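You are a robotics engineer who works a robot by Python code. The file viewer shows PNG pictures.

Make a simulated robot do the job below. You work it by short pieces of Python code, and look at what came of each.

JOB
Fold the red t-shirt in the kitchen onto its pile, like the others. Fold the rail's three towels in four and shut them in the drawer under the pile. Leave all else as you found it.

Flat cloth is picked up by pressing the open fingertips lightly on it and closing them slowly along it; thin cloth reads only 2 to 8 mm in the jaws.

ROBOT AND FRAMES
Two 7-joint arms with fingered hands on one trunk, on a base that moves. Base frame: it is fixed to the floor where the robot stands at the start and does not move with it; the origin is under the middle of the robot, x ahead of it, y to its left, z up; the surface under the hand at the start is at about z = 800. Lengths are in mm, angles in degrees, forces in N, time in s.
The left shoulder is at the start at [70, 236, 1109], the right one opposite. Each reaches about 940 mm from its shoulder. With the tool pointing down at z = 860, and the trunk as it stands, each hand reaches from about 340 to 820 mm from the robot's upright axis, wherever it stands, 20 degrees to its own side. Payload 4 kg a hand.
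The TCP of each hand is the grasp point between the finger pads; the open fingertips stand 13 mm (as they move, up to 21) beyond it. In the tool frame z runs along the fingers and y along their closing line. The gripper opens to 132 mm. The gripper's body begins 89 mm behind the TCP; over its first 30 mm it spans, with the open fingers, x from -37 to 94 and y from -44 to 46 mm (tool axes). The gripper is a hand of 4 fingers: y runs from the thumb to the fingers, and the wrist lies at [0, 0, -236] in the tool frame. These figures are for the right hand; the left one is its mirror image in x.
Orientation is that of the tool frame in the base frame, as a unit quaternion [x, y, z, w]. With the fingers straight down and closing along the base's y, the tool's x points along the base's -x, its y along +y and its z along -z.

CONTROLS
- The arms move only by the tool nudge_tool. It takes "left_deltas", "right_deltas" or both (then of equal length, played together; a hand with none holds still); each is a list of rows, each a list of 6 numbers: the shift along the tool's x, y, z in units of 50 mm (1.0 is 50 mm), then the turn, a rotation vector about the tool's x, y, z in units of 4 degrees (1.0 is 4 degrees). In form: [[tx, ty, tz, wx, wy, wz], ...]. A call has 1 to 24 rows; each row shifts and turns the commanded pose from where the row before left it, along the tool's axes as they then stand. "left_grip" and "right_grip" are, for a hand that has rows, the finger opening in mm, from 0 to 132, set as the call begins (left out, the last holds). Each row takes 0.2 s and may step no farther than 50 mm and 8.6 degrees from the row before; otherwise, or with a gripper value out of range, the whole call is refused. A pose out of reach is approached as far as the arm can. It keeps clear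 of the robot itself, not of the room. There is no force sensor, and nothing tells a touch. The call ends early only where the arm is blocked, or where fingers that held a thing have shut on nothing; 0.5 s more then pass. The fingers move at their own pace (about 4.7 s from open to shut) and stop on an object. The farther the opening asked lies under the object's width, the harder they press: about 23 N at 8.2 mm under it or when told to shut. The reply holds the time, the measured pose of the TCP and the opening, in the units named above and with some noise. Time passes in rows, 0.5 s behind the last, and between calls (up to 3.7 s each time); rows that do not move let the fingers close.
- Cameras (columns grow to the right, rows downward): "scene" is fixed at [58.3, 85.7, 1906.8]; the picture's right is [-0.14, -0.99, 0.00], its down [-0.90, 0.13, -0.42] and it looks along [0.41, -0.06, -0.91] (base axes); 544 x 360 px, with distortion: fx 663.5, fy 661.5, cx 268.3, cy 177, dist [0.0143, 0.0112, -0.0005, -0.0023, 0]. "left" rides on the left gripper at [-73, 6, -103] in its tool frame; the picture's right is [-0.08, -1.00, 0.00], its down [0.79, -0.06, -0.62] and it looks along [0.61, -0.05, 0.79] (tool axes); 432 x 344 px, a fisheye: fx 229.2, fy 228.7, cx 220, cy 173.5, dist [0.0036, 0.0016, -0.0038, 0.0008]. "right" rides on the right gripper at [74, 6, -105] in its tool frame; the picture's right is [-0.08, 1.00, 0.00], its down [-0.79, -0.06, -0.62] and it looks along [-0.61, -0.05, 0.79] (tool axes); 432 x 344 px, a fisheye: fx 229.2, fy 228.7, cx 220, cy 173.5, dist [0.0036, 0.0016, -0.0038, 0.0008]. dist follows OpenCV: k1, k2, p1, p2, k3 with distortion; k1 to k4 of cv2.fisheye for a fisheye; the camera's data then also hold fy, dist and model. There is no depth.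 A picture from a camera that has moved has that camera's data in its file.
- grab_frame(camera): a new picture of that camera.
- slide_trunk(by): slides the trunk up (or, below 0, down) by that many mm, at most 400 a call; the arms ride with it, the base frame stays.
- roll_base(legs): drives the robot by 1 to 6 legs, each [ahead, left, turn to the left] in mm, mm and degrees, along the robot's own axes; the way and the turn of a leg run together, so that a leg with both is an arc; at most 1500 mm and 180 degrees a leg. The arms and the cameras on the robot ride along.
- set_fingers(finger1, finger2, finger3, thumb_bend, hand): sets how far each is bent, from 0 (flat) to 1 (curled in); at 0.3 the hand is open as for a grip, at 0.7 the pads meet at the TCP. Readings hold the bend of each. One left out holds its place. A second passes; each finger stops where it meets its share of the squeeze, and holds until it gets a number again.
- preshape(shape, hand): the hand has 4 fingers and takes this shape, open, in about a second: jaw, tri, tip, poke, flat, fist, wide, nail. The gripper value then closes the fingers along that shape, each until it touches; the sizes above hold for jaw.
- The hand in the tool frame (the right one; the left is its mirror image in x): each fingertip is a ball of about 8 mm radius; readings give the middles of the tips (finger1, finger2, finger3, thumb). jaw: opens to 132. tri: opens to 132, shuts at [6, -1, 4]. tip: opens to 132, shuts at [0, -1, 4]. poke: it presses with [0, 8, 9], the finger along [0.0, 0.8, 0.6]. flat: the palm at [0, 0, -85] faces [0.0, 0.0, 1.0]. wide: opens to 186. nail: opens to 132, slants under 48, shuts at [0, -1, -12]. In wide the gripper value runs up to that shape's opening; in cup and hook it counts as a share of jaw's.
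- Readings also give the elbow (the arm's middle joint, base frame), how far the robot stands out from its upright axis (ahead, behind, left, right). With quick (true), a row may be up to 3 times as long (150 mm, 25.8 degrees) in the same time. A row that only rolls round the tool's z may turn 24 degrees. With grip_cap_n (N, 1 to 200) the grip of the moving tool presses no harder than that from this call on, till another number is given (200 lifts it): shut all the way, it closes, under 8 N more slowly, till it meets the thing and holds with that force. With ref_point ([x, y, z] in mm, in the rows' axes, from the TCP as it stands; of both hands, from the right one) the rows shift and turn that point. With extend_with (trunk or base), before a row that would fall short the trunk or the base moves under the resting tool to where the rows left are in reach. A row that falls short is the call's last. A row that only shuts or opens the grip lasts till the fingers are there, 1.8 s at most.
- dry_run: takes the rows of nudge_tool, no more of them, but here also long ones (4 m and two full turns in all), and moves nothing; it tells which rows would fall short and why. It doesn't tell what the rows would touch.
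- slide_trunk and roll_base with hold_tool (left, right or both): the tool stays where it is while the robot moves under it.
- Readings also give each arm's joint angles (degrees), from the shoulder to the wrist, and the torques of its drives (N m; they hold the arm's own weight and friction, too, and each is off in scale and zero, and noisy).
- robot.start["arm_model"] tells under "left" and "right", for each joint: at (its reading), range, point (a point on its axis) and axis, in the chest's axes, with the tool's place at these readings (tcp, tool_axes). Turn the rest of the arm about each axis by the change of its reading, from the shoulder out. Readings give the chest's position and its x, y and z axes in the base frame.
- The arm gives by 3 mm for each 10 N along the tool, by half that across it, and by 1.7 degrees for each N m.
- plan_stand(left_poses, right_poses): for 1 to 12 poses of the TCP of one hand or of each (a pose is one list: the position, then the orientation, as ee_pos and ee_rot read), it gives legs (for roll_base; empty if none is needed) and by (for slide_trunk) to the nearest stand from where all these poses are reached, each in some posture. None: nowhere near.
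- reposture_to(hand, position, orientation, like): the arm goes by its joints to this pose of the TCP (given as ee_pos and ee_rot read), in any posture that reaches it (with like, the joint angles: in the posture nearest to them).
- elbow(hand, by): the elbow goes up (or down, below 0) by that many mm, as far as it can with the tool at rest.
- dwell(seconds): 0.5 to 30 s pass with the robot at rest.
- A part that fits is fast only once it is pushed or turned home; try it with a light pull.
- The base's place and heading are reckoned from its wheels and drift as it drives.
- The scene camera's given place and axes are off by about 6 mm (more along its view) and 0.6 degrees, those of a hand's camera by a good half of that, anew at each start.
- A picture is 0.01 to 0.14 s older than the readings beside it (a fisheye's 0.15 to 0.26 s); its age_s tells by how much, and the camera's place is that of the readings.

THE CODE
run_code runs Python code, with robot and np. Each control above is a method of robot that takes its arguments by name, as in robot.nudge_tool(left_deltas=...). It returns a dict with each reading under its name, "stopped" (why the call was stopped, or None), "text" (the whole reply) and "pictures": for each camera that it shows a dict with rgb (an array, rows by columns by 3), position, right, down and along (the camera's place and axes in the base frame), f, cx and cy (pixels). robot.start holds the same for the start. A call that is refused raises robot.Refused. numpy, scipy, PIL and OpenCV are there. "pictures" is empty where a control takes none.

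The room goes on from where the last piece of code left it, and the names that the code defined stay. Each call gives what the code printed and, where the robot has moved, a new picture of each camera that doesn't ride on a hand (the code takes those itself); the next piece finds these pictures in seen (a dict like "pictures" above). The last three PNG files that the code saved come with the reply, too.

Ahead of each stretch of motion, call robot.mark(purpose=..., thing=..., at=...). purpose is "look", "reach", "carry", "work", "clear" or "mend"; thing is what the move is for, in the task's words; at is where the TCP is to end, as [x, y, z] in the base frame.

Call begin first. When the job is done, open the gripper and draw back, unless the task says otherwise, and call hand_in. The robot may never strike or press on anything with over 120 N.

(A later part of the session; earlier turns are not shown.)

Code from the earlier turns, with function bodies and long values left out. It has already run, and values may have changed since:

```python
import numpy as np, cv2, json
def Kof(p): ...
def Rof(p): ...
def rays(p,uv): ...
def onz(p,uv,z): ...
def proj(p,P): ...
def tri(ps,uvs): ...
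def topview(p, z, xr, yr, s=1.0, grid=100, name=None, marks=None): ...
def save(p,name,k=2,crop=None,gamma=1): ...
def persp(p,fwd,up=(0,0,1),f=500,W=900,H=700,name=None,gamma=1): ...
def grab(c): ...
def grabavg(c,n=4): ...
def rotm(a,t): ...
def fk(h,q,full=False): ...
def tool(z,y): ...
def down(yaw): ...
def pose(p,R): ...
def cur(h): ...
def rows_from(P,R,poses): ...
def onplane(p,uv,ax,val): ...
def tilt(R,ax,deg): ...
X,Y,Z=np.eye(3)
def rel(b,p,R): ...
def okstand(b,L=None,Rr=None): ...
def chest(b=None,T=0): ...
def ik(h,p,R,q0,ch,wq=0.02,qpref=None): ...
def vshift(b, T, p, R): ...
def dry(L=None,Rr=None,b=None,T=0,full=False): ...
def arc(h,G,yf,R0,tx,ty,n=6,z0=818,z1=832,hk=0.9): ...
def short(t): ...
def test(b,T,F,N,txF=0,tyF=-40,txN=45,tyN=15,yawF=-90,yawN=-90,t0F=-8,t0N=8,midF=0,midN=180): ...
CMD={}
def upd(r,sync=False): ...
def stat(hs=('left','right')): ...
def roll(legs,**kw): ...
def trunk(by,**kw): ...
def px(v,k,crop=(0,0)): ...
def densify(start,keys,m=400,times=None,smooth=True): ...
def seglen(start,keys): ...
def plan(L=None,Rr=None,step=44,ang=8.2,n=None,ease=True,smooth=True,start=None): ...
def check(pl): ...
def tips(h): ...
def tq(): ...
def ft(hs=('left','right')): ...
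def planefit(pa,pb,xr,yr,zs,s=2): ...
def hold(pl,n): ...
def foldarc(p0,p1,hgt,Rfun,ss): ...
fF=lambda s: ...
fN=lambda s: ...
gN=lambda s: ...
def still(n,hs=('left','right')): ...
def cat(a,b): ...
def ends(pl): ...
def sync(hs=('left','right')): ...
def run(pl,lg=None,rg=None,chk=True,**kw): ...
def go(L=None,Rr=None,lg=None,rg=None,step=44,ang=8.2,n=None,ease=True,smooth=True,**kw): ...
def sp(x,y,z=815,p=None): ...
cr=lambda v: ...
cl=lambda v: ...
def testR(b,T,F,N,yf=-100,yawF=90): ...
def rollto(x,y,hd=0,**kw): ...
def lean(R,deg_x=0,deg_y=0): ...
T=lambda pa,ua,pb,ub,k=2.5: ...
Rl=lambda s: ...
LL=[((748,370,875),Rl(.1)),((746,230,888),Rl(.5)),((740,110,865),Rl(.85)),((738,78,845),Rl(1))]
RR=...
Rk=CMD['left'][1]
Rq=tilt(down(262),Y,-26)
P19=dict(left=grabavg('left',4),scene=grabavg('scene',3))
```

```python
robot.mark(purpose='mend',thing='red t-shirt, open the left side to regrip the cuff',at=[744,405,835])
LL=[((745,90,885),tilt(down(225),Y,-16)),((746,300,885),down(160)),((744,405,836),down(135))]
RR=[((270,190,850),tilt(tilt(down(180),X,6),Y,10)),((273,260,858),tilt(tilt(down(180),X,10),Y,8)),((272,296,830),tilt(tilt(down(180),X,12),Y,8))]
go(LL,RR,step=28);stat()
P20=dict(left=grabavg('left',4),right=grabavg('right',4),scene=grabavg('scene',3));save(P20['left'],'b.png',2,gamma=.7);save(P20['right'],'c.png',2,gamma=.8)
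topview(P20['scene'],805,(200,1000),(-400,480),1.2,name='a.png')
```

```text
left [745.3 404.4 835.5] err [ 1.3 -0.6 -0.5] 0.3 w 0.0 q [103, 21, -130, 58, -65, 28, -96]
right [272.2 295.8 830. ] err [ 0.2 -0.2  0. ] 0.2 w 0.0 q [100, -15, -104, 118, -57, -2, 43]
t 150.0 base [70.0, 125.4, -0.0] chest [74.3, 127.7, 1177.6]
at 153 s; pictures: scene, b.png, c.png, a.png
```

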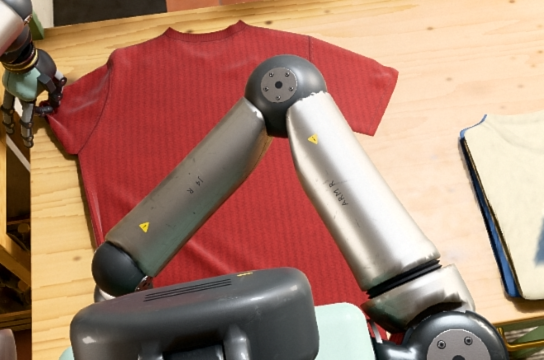

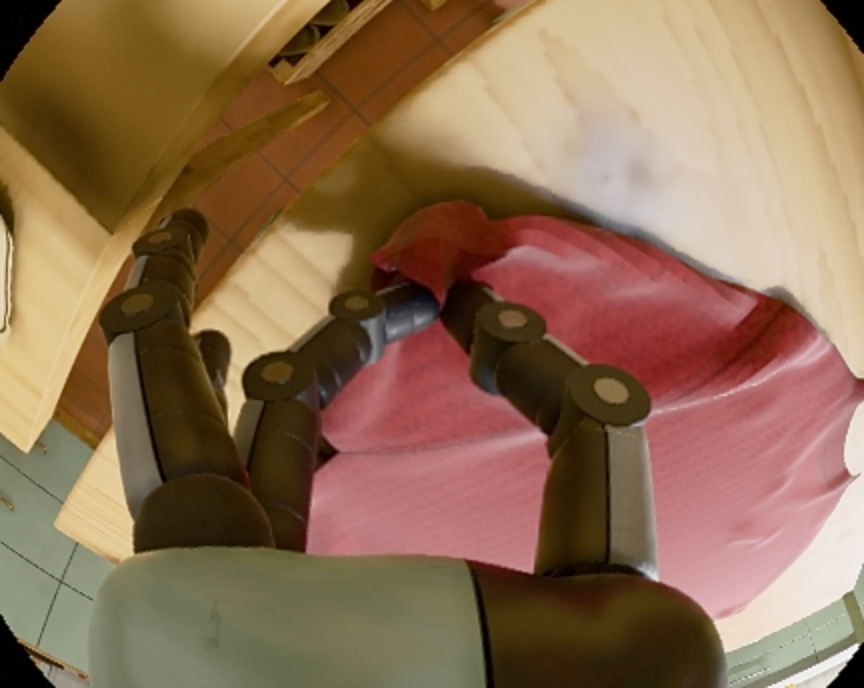

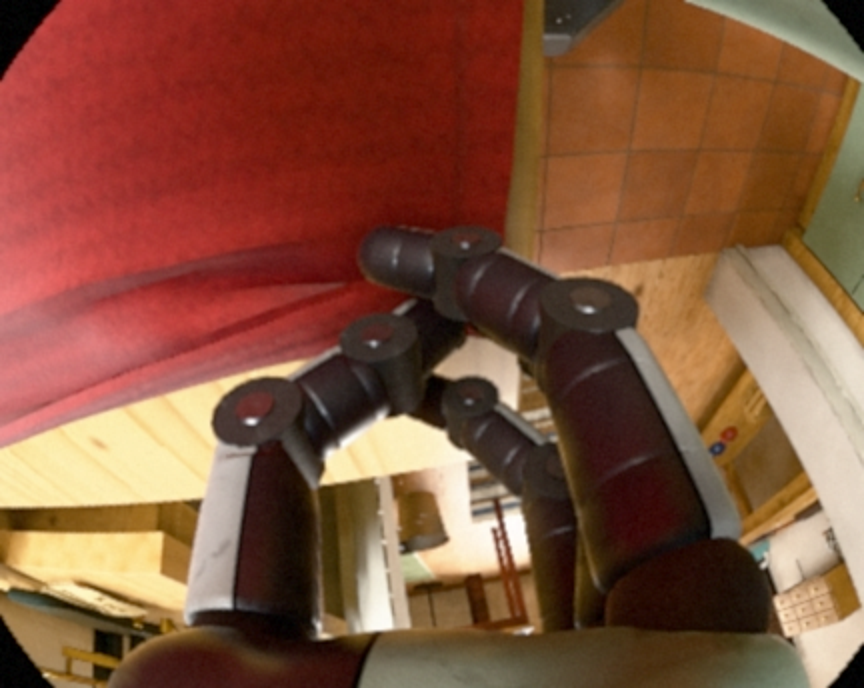

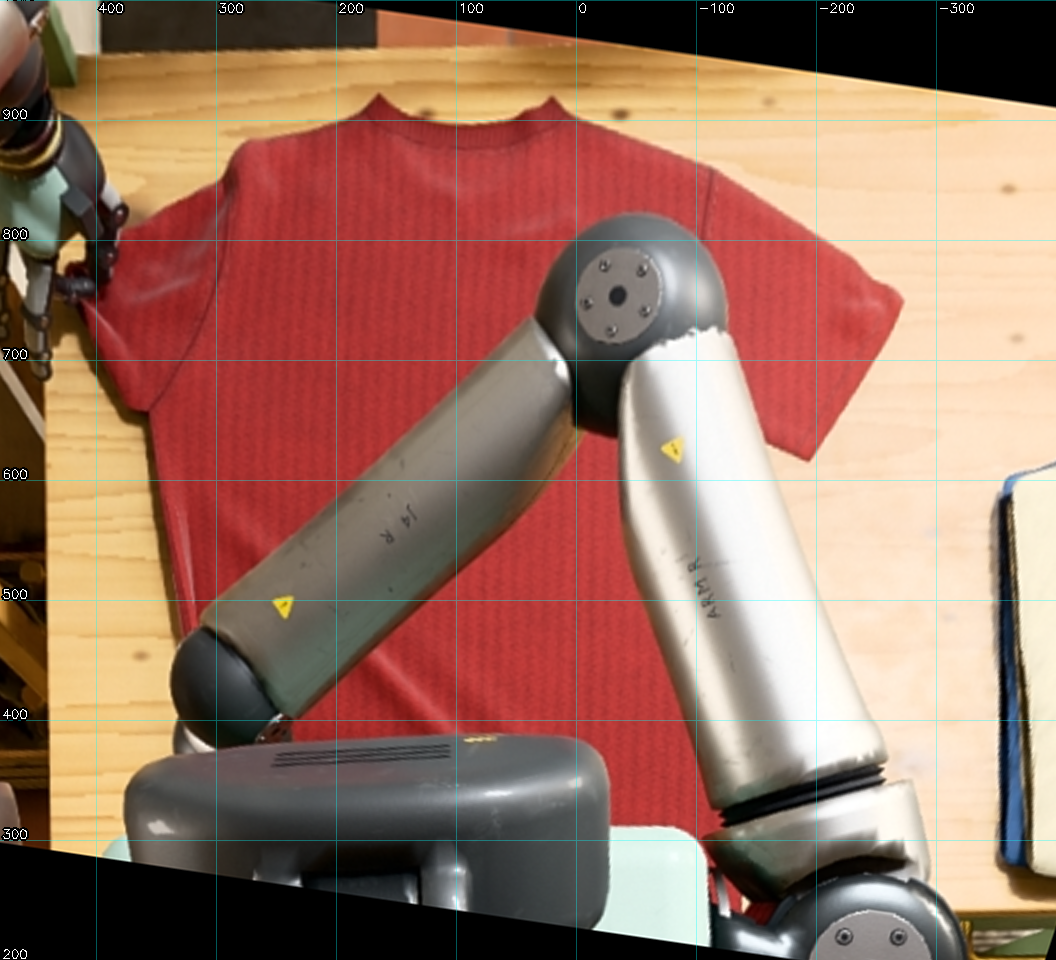

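```python
pa=plan([((738,408,832),down(135))],None,n=4)
pb=plan([((738,408,880),down(150)),((722,405,900),down(185))],None,start=ends(pa))
run(cat(pa,pb),lg=60)
upd(robot.preshape(shape='jaw',hand='left'));stat(('left',))
P21=dict(left=grabavg('left',5),scene=grabavg('scene',3));save(P21['left'],'b.png',2.5,gamma=.7)
topview(P21['left'],805,(600,900),(250,500),3.5,name='a.png',grid=20)
```

```text
left [722.6 403.8 900. ] err [ 0.6 -1.2 -0. ] 0.2 w 131.8 q [109, 27, -123, 67, -74, 25, -47]
t 156.9 base [70.0, 125.4, -0.0] chest [74.2, 127.9, 1177.6]
at 157 s; pictures: scene, b.png, a.png
```

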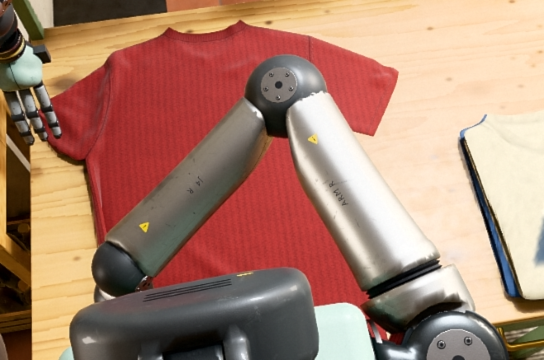

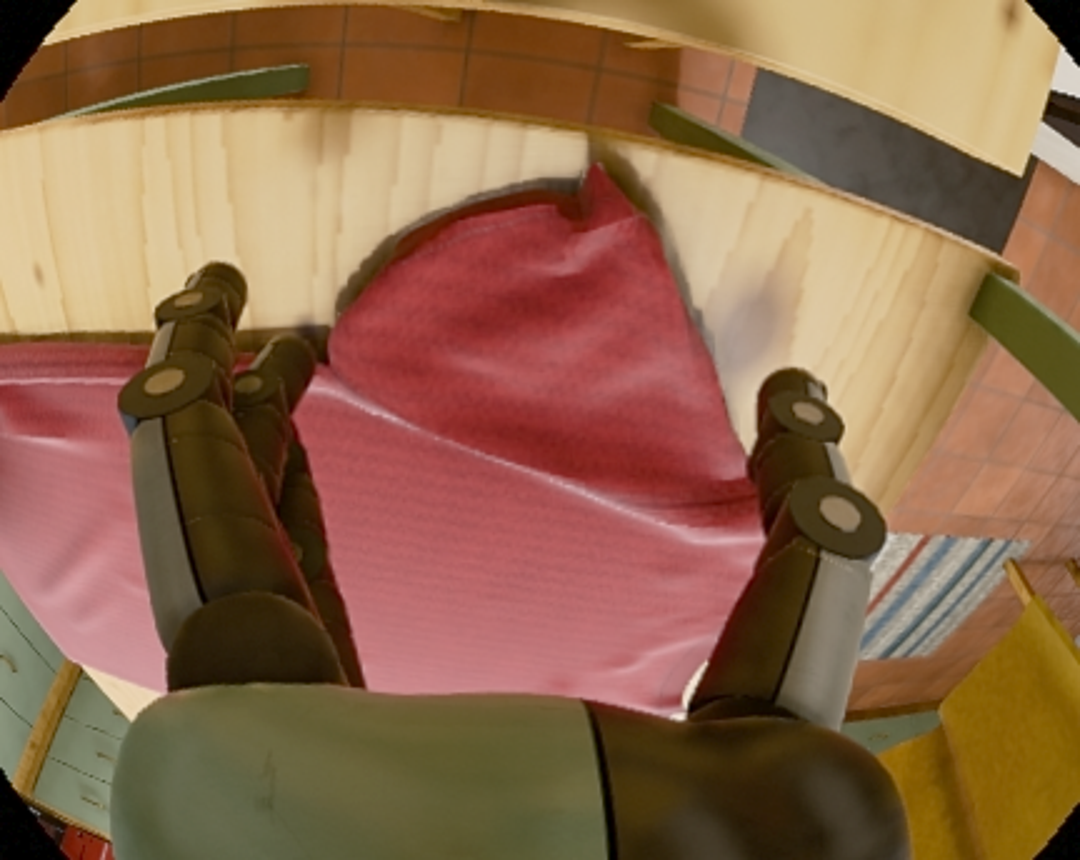

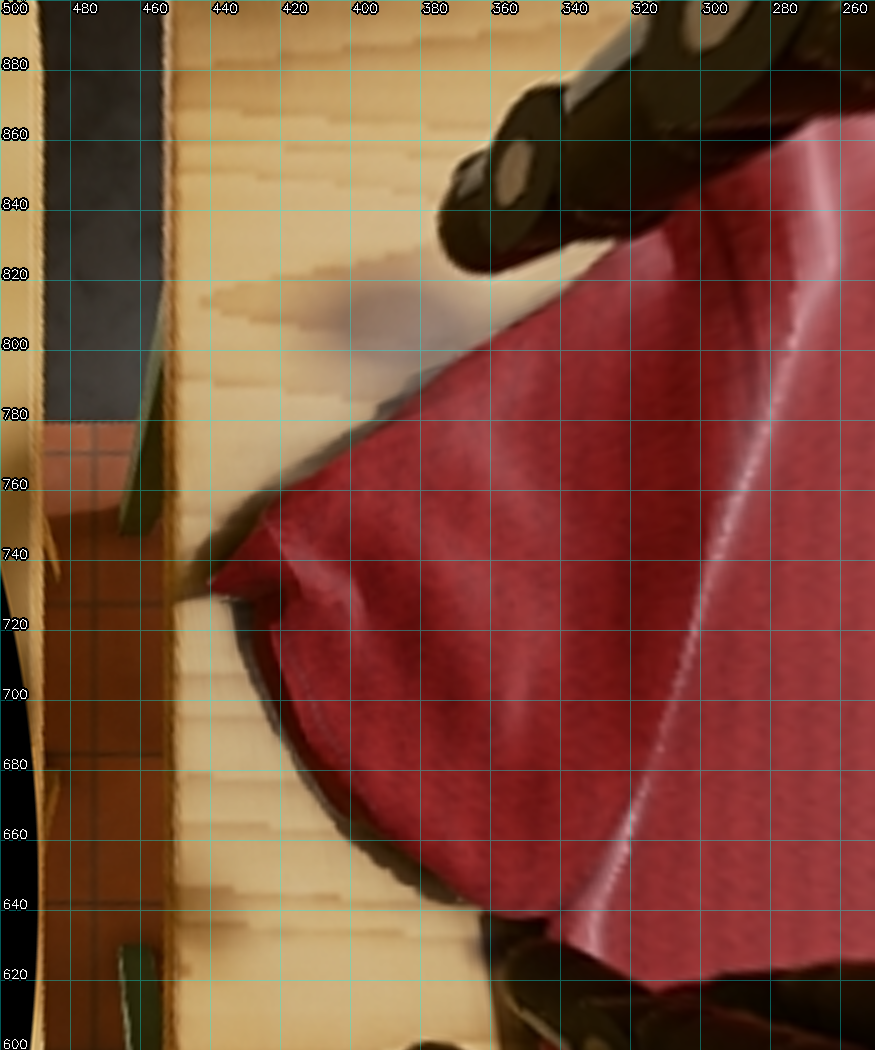

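```python
robot.mark(purpose='reach',thing='red t-shirt, left sleeve tip',at=[749,398,813])
RFl=lean(down(-53),-1.5)
go([((742,400,885),down(260)),((749,398,850),RFl),((749,398,822),RFl)],None,lg=36,n=19)
go([((749,398,811),RFl)],None,step=8);stat(('left',));ft(('left',))
P21=dict(left=grabavg('left',5));save(P21['left'],'b.png',2.5,gamma=.6)
```

```text
left [750.1 396.9 812.7] err [ 1.1 -1.1  1.7] 0.1 w 37.2 q [95, 23, -117, 53, -71, 19, 69]
t 162.0 base [70.0, 125.4, -0.0] chest [73.7, 127.3, 1178.1]
left tips z [808.5, 808.0, 808.9, 809.0] bend [0.59, 0.59, 0.59, 0.59] rel z [4.8, 5.4, 4.5, 3.0]
at 162 s; pictures: scene, b.png
```

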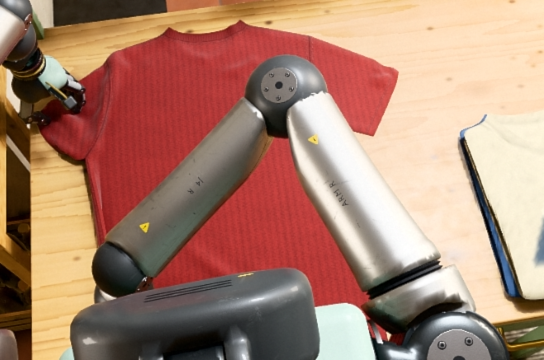

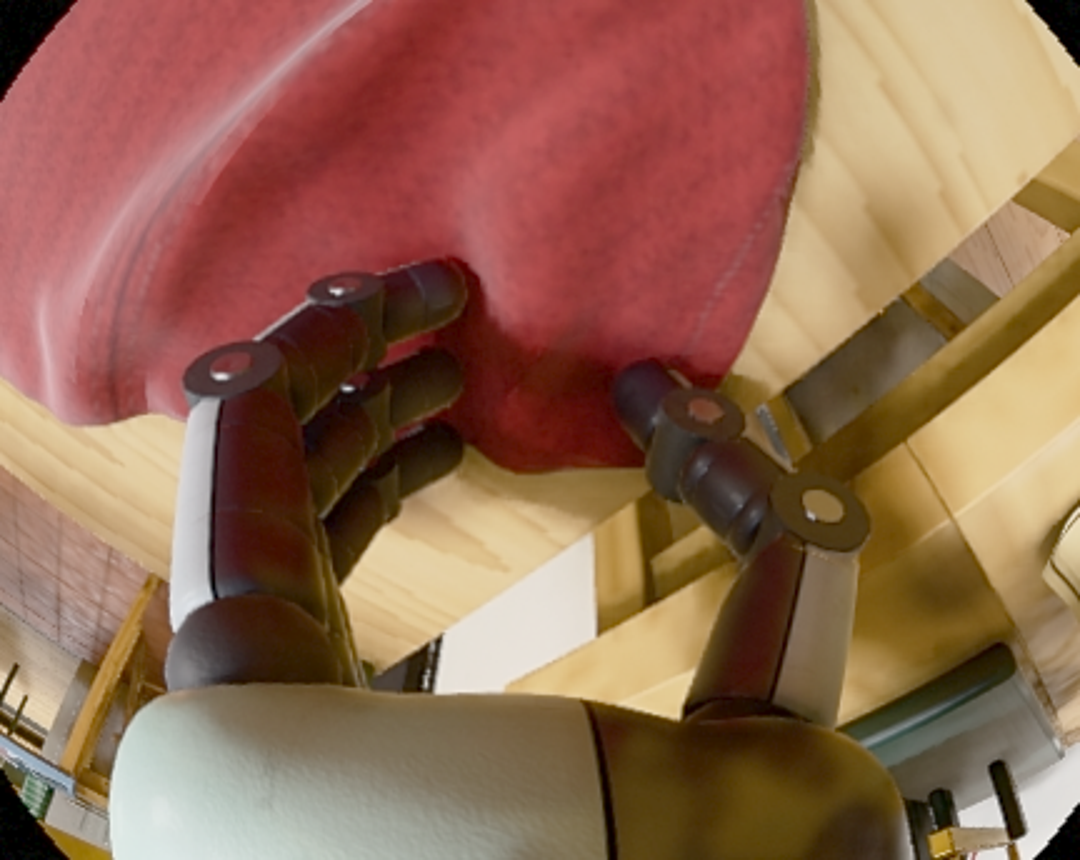

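```python
run(still(1,('left',)),lg=0);stat(('left',));ft(('left',))
robot.mark(purpose='work',thing='red t-shirt, fold the left side in',at=[745,70,835])
Rl=lambda s:tilt(down(-53-37*s),Y,-24*s)
LL=[((750,385,842),Rl(.05)),((750,300,860),Rl(.3)),((748,200,858),Rl(.65)),((746,130,846),Rl(1))]
RR=[((274,287,846),tilt(tilt(down(180),X,11),Y,8)),((274,258,858),tilt(tilt(down(180),X,9),Y,8)),((272,215,850),tilt(tilt(down(180),X,6),Y,10)),((270,185,836),tilt(tilt(down(180),X,5),Y,12))]
go(LL,RR,step=20);stat()
P22=dict(left=grabavg('left',4),right=grabavg('right',4),scene=grabavg('scene',3));save(P22['left'],'b.png',2,gamma=.7)
topview(P22['scene'],805,(200,1000),(-400,480),1.2,name='a.png')
topview(P22['left'],800,(600,960),(-60,340),2.2,name='c.png',grid=50,marks=tips('left'))
```

```text
left [749.9 397.  813. ] err [ 0.9 -1.   2. ] 0.1 w 0.0 q [95, 23, -117, 53, -71, 19, 69]
t 164.9 base [70.0, 125.4, -0.0] chest [73.7, 127.5, 1178.0]
left tips z [810.9, 807.7, 812.8, 809.8] bend [0.76, 0.7, 0.77, 0.69] rel z [1.9, 5.5, 0.1, 2.9]
left [746.4 127.8 844.6] err [ 0.4 -2.2 -1.4] 0.3 w 0.0 q [100, 4, -116, 75, -61, -7, 72]
right [270.8 184.  835.8] err [ 0.8 -1.  -0.2] 0.3 w 0.0 q [100, -2, -105, 131, -60, 3, 42]
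t 168.9 base [70.0, 125.4, -0.0] chest [74.5, 126.4, 1178.7]
at 169 s; pictures: scene, b.png, a.png, c.png
```

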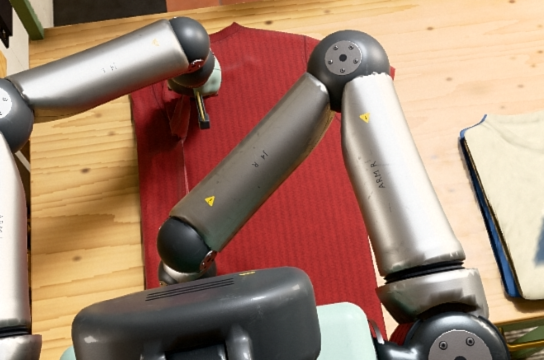

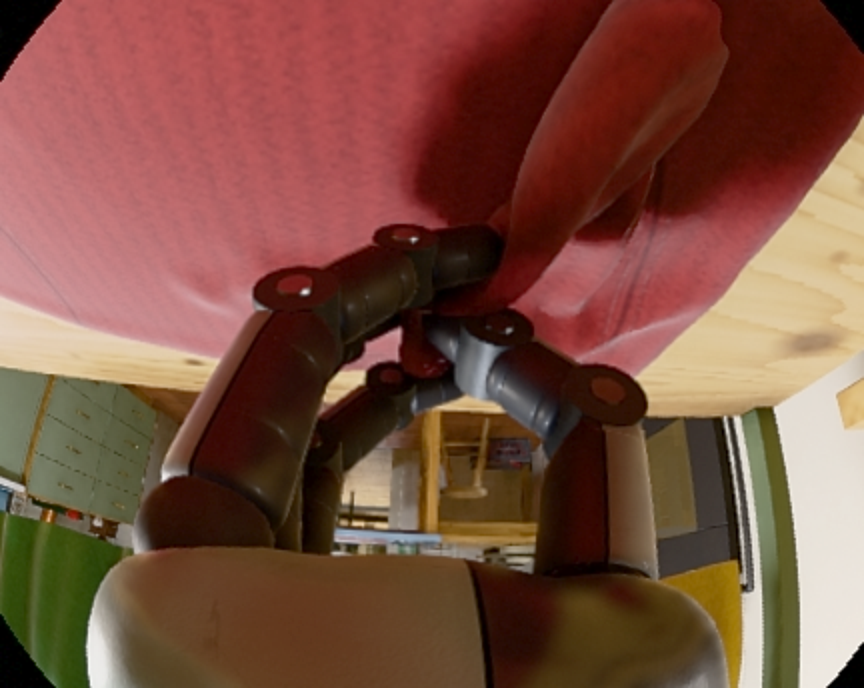

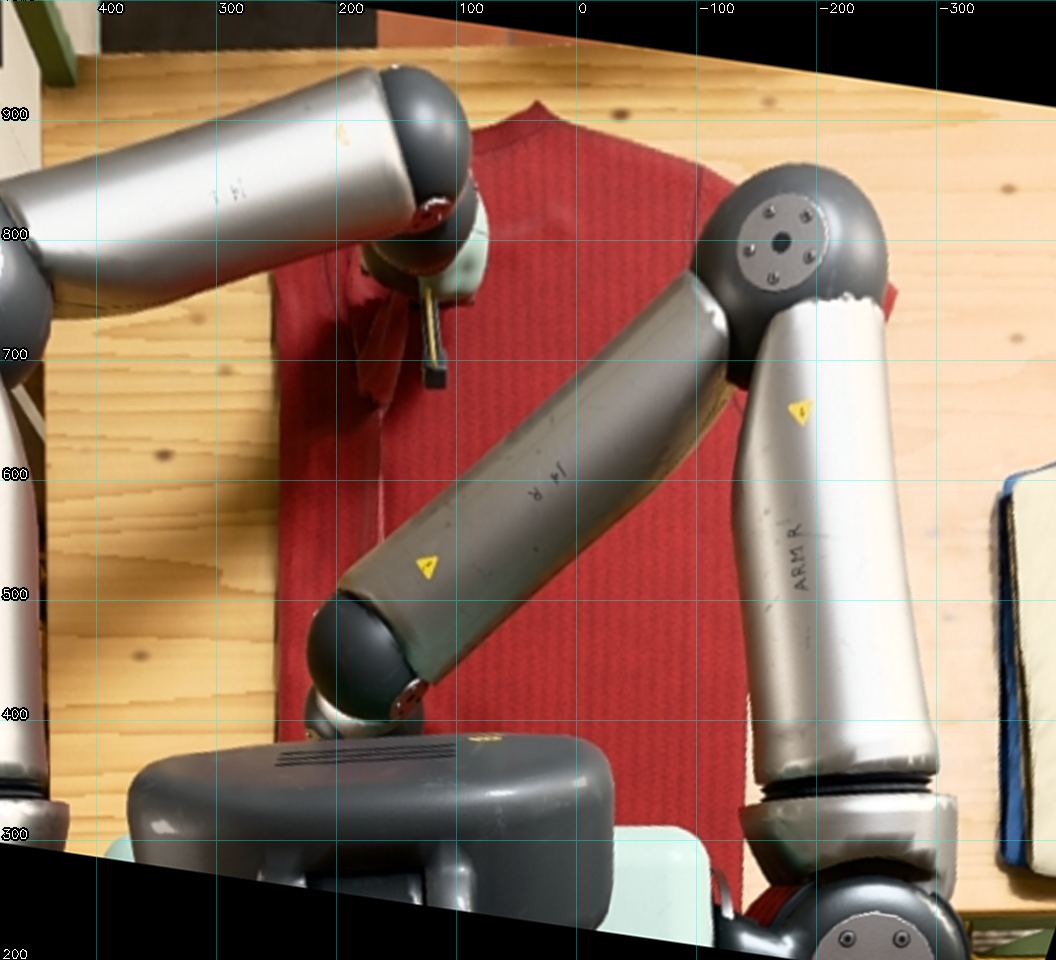

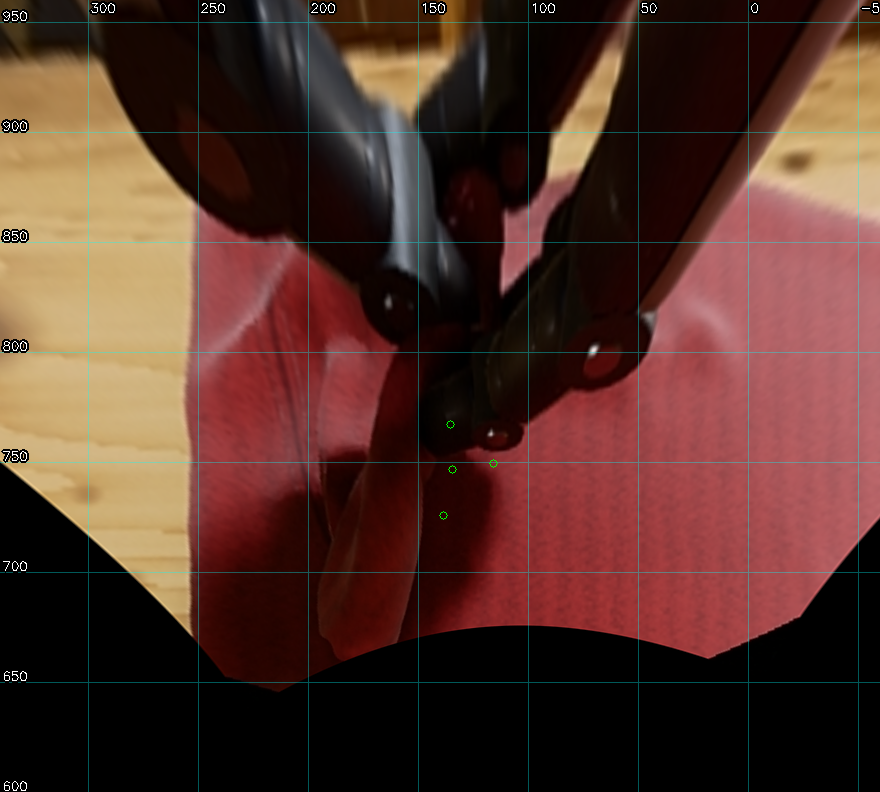

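```python
Rk=tilt(down(-90),Y,-20);Rn=tilt(tilt(down(180),X,5),Y,12)
go([((746,120,829),Rk)],[((268,178,823),Rn)],step=8)
robot.mark(purpose='clear',thing='red t-shirt, left side',at=[640,200,950])
run(still(1),lg=44,rg=40)
LL=[((735,108,870),Rk),((600,290,960),down(-150))]
RR=[((277,176,865),Rn),((540,-90,950),down(150))]
go(LL,RR,step=38,lg=36,rg=36);stat()
P23=dict(left=grabavg('left',4),right=grabavg('right',4),scene=grabavg('scene',4));save(P23['left'],'b.png',2,gamma=.7);save(P23['right'],'c.png',2)
topview(P23['scene'],805,(200,1000),(-400,480),1.2,name='a.png')
```

```text
left [600.5 288.6 958.9] err [ 0.5 -1.4 -1.1] 0.3 w 36.1 q [123, 29, -120, 103, -72, 24, 10]
right [540.2 -90.4 949.6] err [ 0.2 -0.4 -0.4] 0.2 w 35.4 q [127, 42, -121, 118, -72, 20, 13]
t 176.3 base [70.0, 125.4, -0.0] chest [74.1, 125.4, 1177.4]
at 176 s; pictures: scene, b.png, c.png, a.png
```

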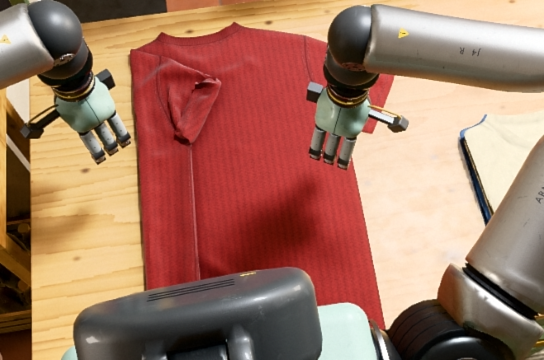

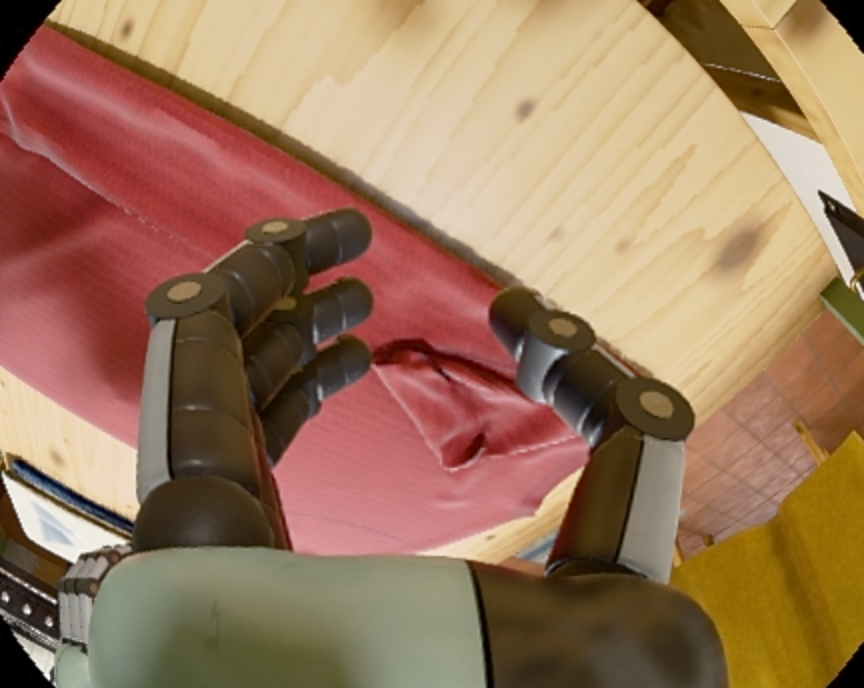

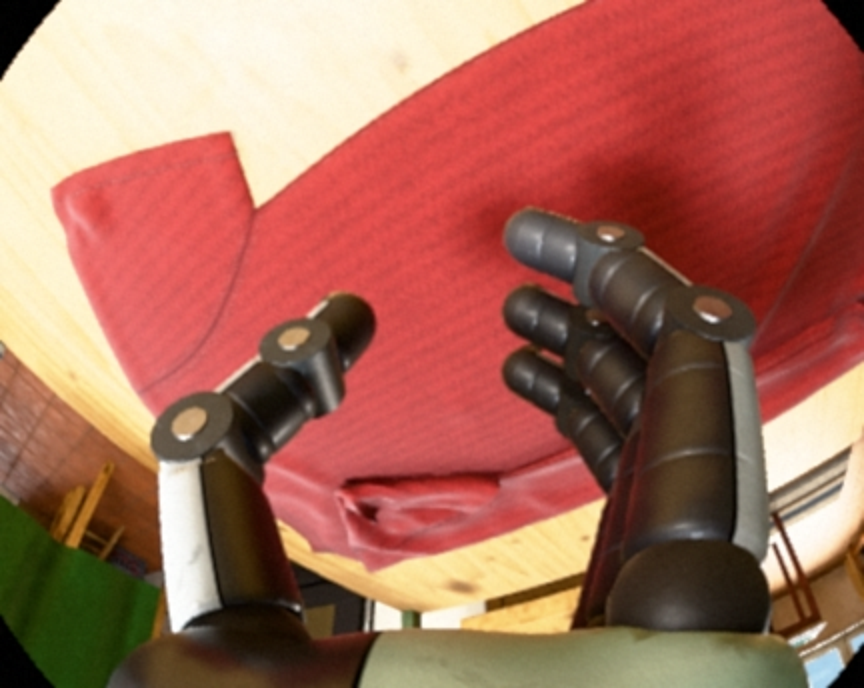

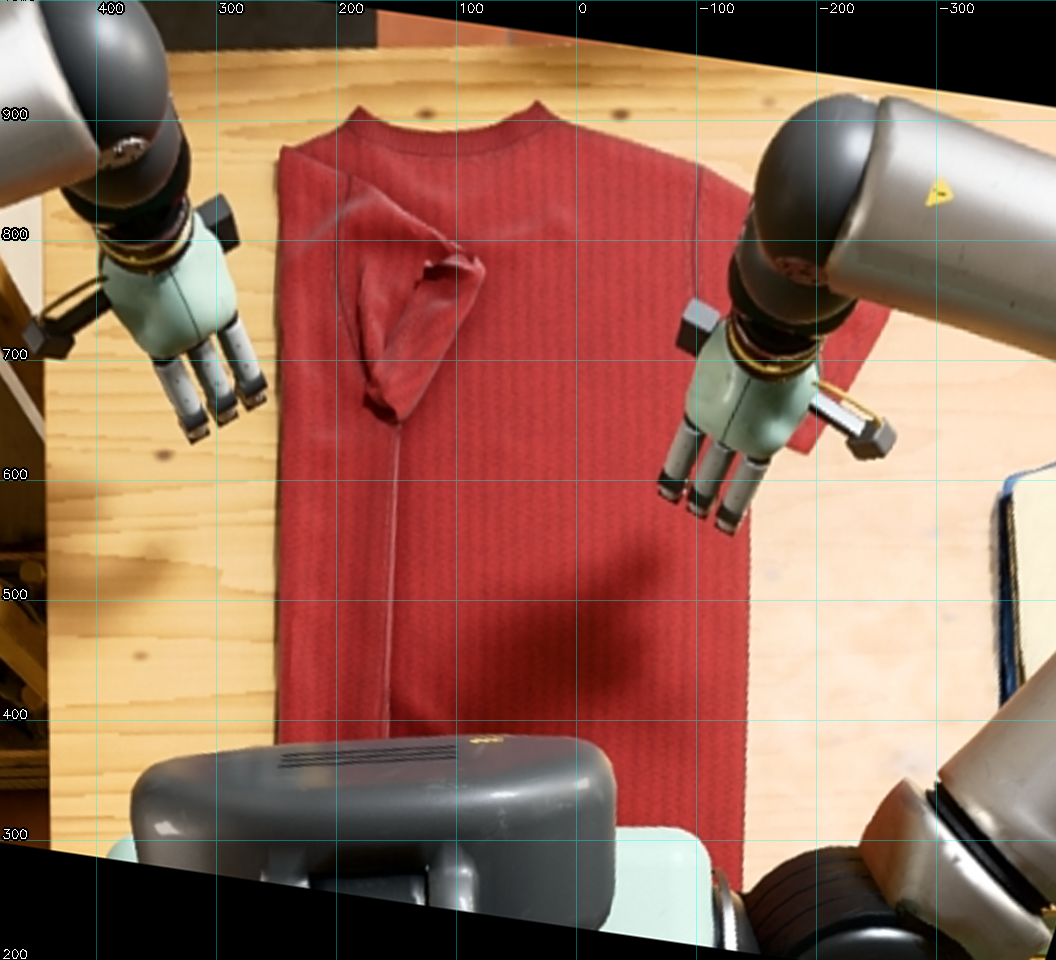

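```python
def testR(b,T,F,N,yF,yN,ty=-35):
    Rr_=lambda s:tilt(down(58+32*s),Y,ty*s)
    gN=lambda tx,ty_:tilt(tilt(down(180),X,-tx),Y,ty_)
    Rr=[((*F,870),Rr_(0)),((*F,814),Rr_(0)),((F[0],-20,860),Rr_(.5)),((F[0],yF,845),Rr_(1))]
    L=[((N[0]+60,N[1]+100,880),gN(4,2)),((*N,811),gN(4,1.5)),((N[0],-20,855),gN(8,8)),((N[0],yN,824),gN(25,20))]
    return short(dry(L,Rr,b,T,full=True))
for b in [(70,30,0),(70,45,0),(85,35,0),(60,35,0)]:
    print(b,[testR(b,70,(765,-225),(280,-122),170,60,ty) for ty in (-25,-35,-45)])
```

```text
(70, 30, 0) [['every row is in reach'], ['every row is in reach'], ['every row is in reach']]
(70, 45, 0) [['every row is in reach'], ['every row is in reach'], ['every row is in reach']]
(85, 35, 0) [['every row is in reach'], ['every row is in reach'], ['every row is in reach']]
(60, 35, 0) [['every row is in reach'], ['every row is in reach'], ['every row is in reach']]
at 176 s; pictures: scene
```

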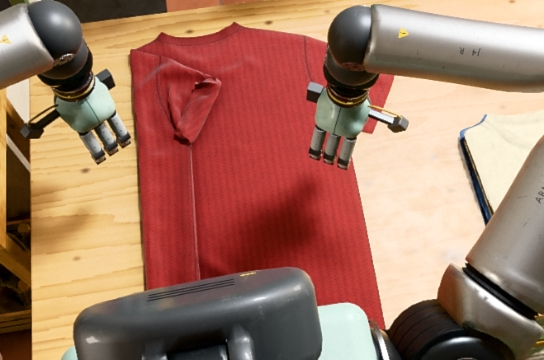

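```python
robot.mark(purpose='reach',thing='red t-shirt, right sleeve tip and hem corner',at=[765,-225,815])
rollto(65,35,0)
RFr=lean(down(58),-1.5);RNl=tilt(tilt(down(180),X,-4),Y,1.5)
LL=[((400,20,915),tilt(down(190),Y,4)),((285,-118,848),RNl)]
RR=[((680,-215,915),down(100)),((765,-225,850),RFr)]
go(LL,RR,step=42);stat()
P24=dict(left=grabavg('left',4),right=grabavg('right',5))
topview(P24['right'],805,(660,880),(-320,-100),4,name='a.png',grid=20,marks=tips('right'))
topview(P24['left'],798,(200,400),(-220,-20),4,name='b.png',grid=20,marks=tips('left'))
```

```text
left [ 284.9 -119.1  847.5] err [-0.1 -1.1 -0.5] 0.4 w 36.1 q [110, -21, -102, 116, -61, 6, 47]
right [ 765.5 -224.6  849.5] err [ 0.5  0.4 -0.5] 0.3 w 35.4 q [99, 17, -122, 45, -73, 28, 62]
t 181.1 base [65.5, 38.6, 0.2] chest [69.6, 34.2, 1177.1]
at 181 s; pictures: scene, a.png, b.png
```

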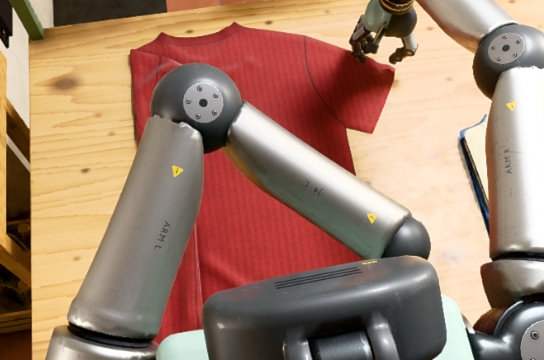

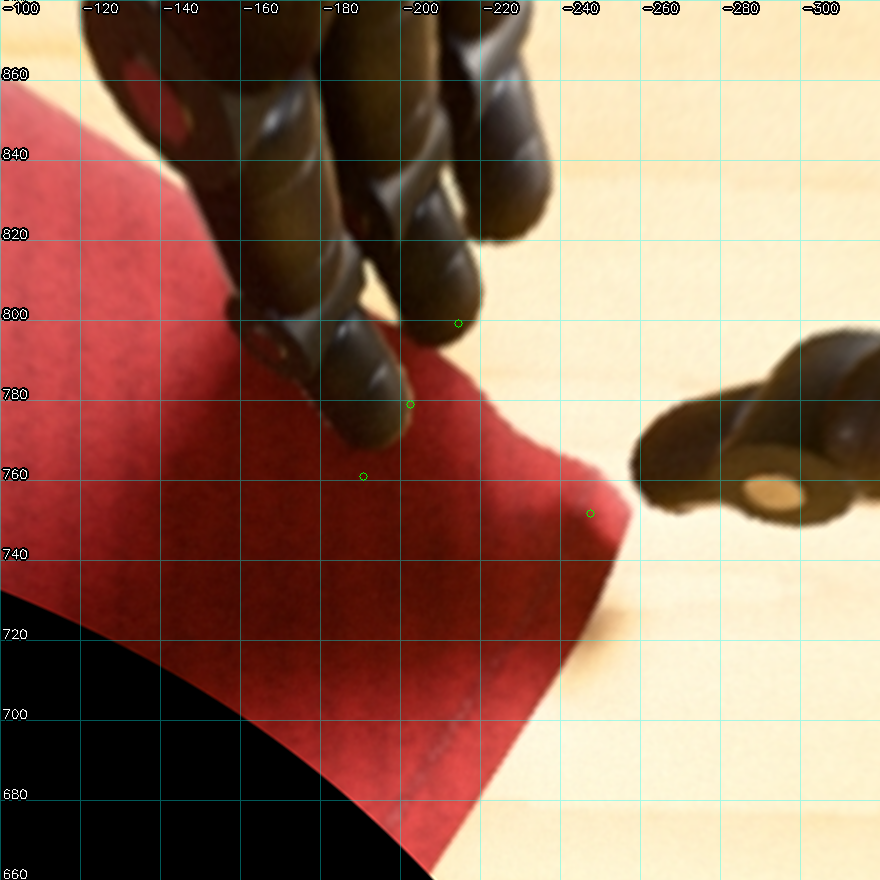

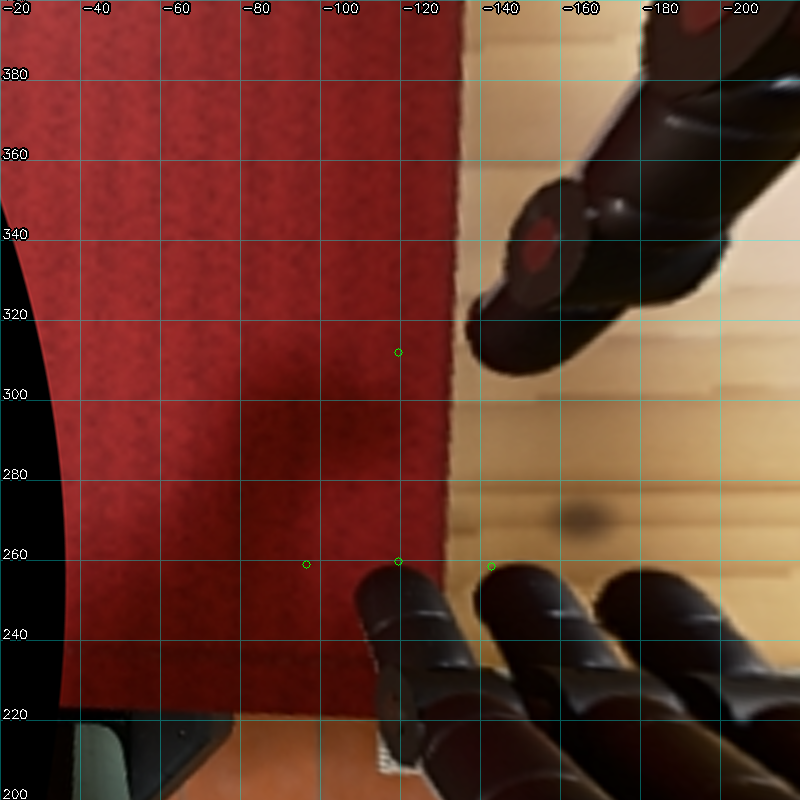

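```python
go([((281,-117,825),RNl),((281,-117,811.5),RNl)],[((758,-219,830),RFr),((758,-219,816.5),RFr)],step=12);stat();ft()
```

```text
left [ 280.5 -117.7  814.5] err [-0.5 -0.7  3. ] 0.4 w 36.9 q [106, -23, -107, 114, -60, 3, 46]
right [ 758.3 -219.1  818.7] err [ 0.3 -0.1  2.2] 0.2 w 35.4 q [96, 18, -121, 47, -71, 24, 64]
t 182.6 base [65.5, 38.6, 0.2] chest [68.3, 34.8, 1177.4]
left tips z [810.0, 810.1, 812.2, 810.7] bend [0.6, 0.6, 0.59, 0.59] rel z [3.8, 5.1, 4.5, 3.0]
right tips z [812.2, 814.6, 813.8, 813.9] bend [0.59, 0.59, 0.59, 0.59] rel z [7.1, 4.7, 5.5, 4.2]
at 183 s; pictures: scene
```

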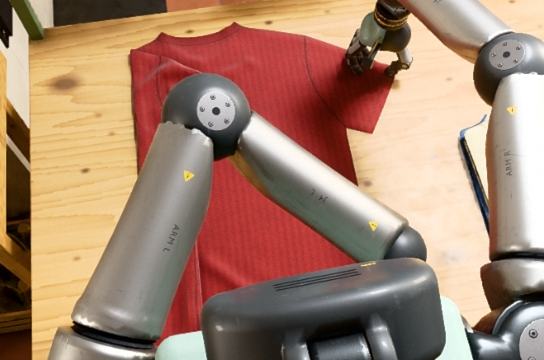

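```python
u=np.array([np.cos(np.radians(58)),np.sin(np.radians(58)),0])
pl=plan([((291,-117,812.5),RNl)],[(np.array([758,-219,817])+6*u,RFr)],n=7,ease=False)
run(hold(pl,1),lg=0,rg=0);stat();ft()
robot.mark(purpose='work',thing='red t-shirt, fold the right side in',at=[755,165,835])
Rr_=lambda s:tilt(down(58+32*s),Y,-28*s)
gN=lambda tx,ty_:tilt(tilt(down(180),X,-tx),Y,ty_)
go([((282,-106,840),gN(7,4))],[((759,-200,846),Rr_(.05))],step=14);stat()
P25=dict(left=grabavg('left',3),right=grabavg('right',3));save(P25['left'],'b.png',2,gamma=.7);save(P25['right'],'c.png',2)
```

```text
left [ 289.1 -117.9  815.6] err [-1.9 -0.9  3.1] 0.4 w 0.0 q [106, -22, -107, 113, -59, 3, 45]
right [ 762.2 -213.   819.7] err [1.  0.9 2.7] 0.1 w 0.0 q [96, 17, -121, 45, -71, 25, 64]
t 185.4 base [65.5, 38.6, 0.2] chest [68.1, 35.1, 1177.3]
left tips z [808.3, 808.5, 811.7, 810.5] bend [0.69, 0.7, 0.71, 0.69] rel z [6.1, 7.3, 5.5, 4.8]
right tips z [813.5, 812.4, 813.9, 814.5] bend [0.71, 0.7, 0.72, 0.7] rel z [6.3, 7.5, 5.8, 4.9]
left [ 281.9 -106.9  839.8] err [-0.1 -0.9 -0.2] 0.2 w 0.0 q [108, -16, -104, 120, -57, 3, 46]
right [ 759.4 -200.2  845.3] err [ 0.4 -0.2 -0.7] 0.3 w 0.0 q [99, 18, -119, 50, -73, 22, 65]
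t 188.0 base [65.5, 38.6, 0.2] chest [69.6, 34.2, 1177.0]
at 188 s; pictures: scene, b.png, c.png
```

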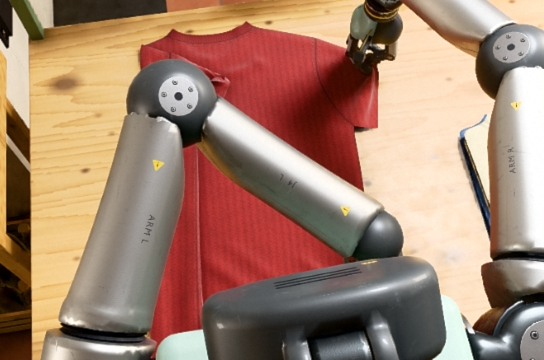

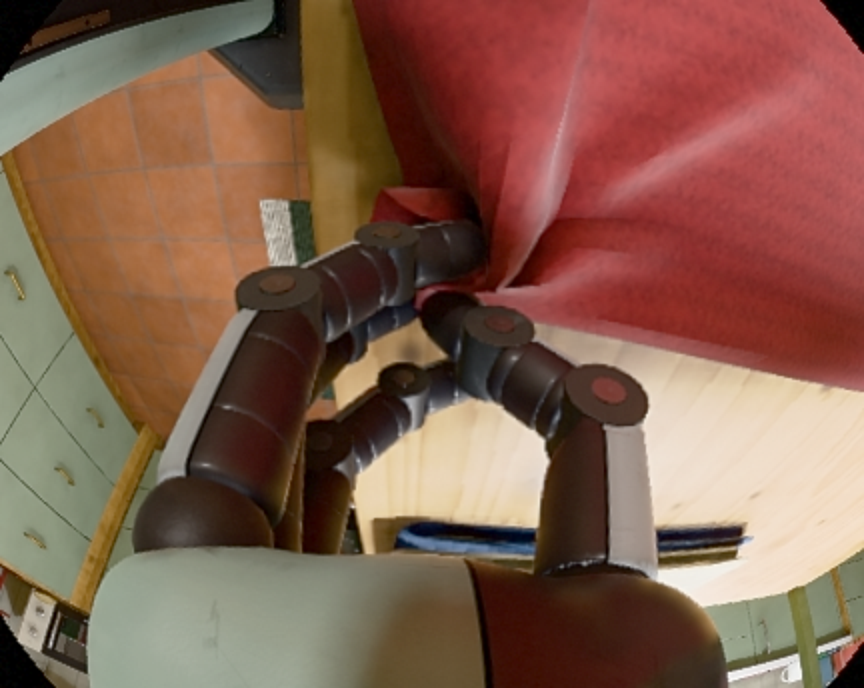

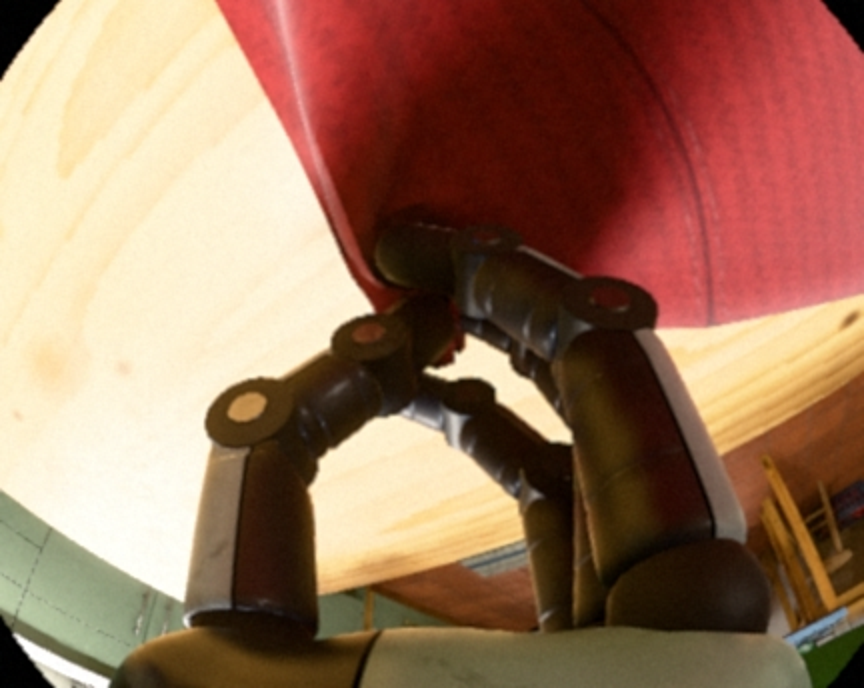

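```python
LL=[((276,-70,858),gN(12,8)),((272,-25,862),gN(18,12)),((269,15,850),gN(24,16)),((268,34,836),gN(27,20))]
RR=[((759,-140,862),Rr_(.25)),((758,-50,865),Rr_(.5)),((757,30,862),Rr_(.8)),((756,85,852),Rr_(1))]
go(LL,RR,step=20);stat()
P26=dict(left=grabavg('left',3),right=grabavg('right',4),scene=grabavg('scene',3));save(P26['left'],'b.png',2,gamma=.7);save(P26['right'],'c.png',2)
topview(P26['scene'],805,(200,1000),(-400,480),1.2,name='a.png')
```

```text
left [267.9  33.7 835.7] err [-0.1 -0.3 -0.3] 0.3 w 0.0 q [92, 32, -113, 144, -43, -5, 17]
right [755.6  84.8 851.1] err [-0.4 -0.2 -0.9] 0.3 w 0.0 q [101, -4, -117, 69, -60, -7, 75]
t 192.5 base [65.5, 38.6, 0.2] chest [69.6, 36.7, 1175.1]
at 192 s; pictures: scene, b.png, c.png, a.png
```

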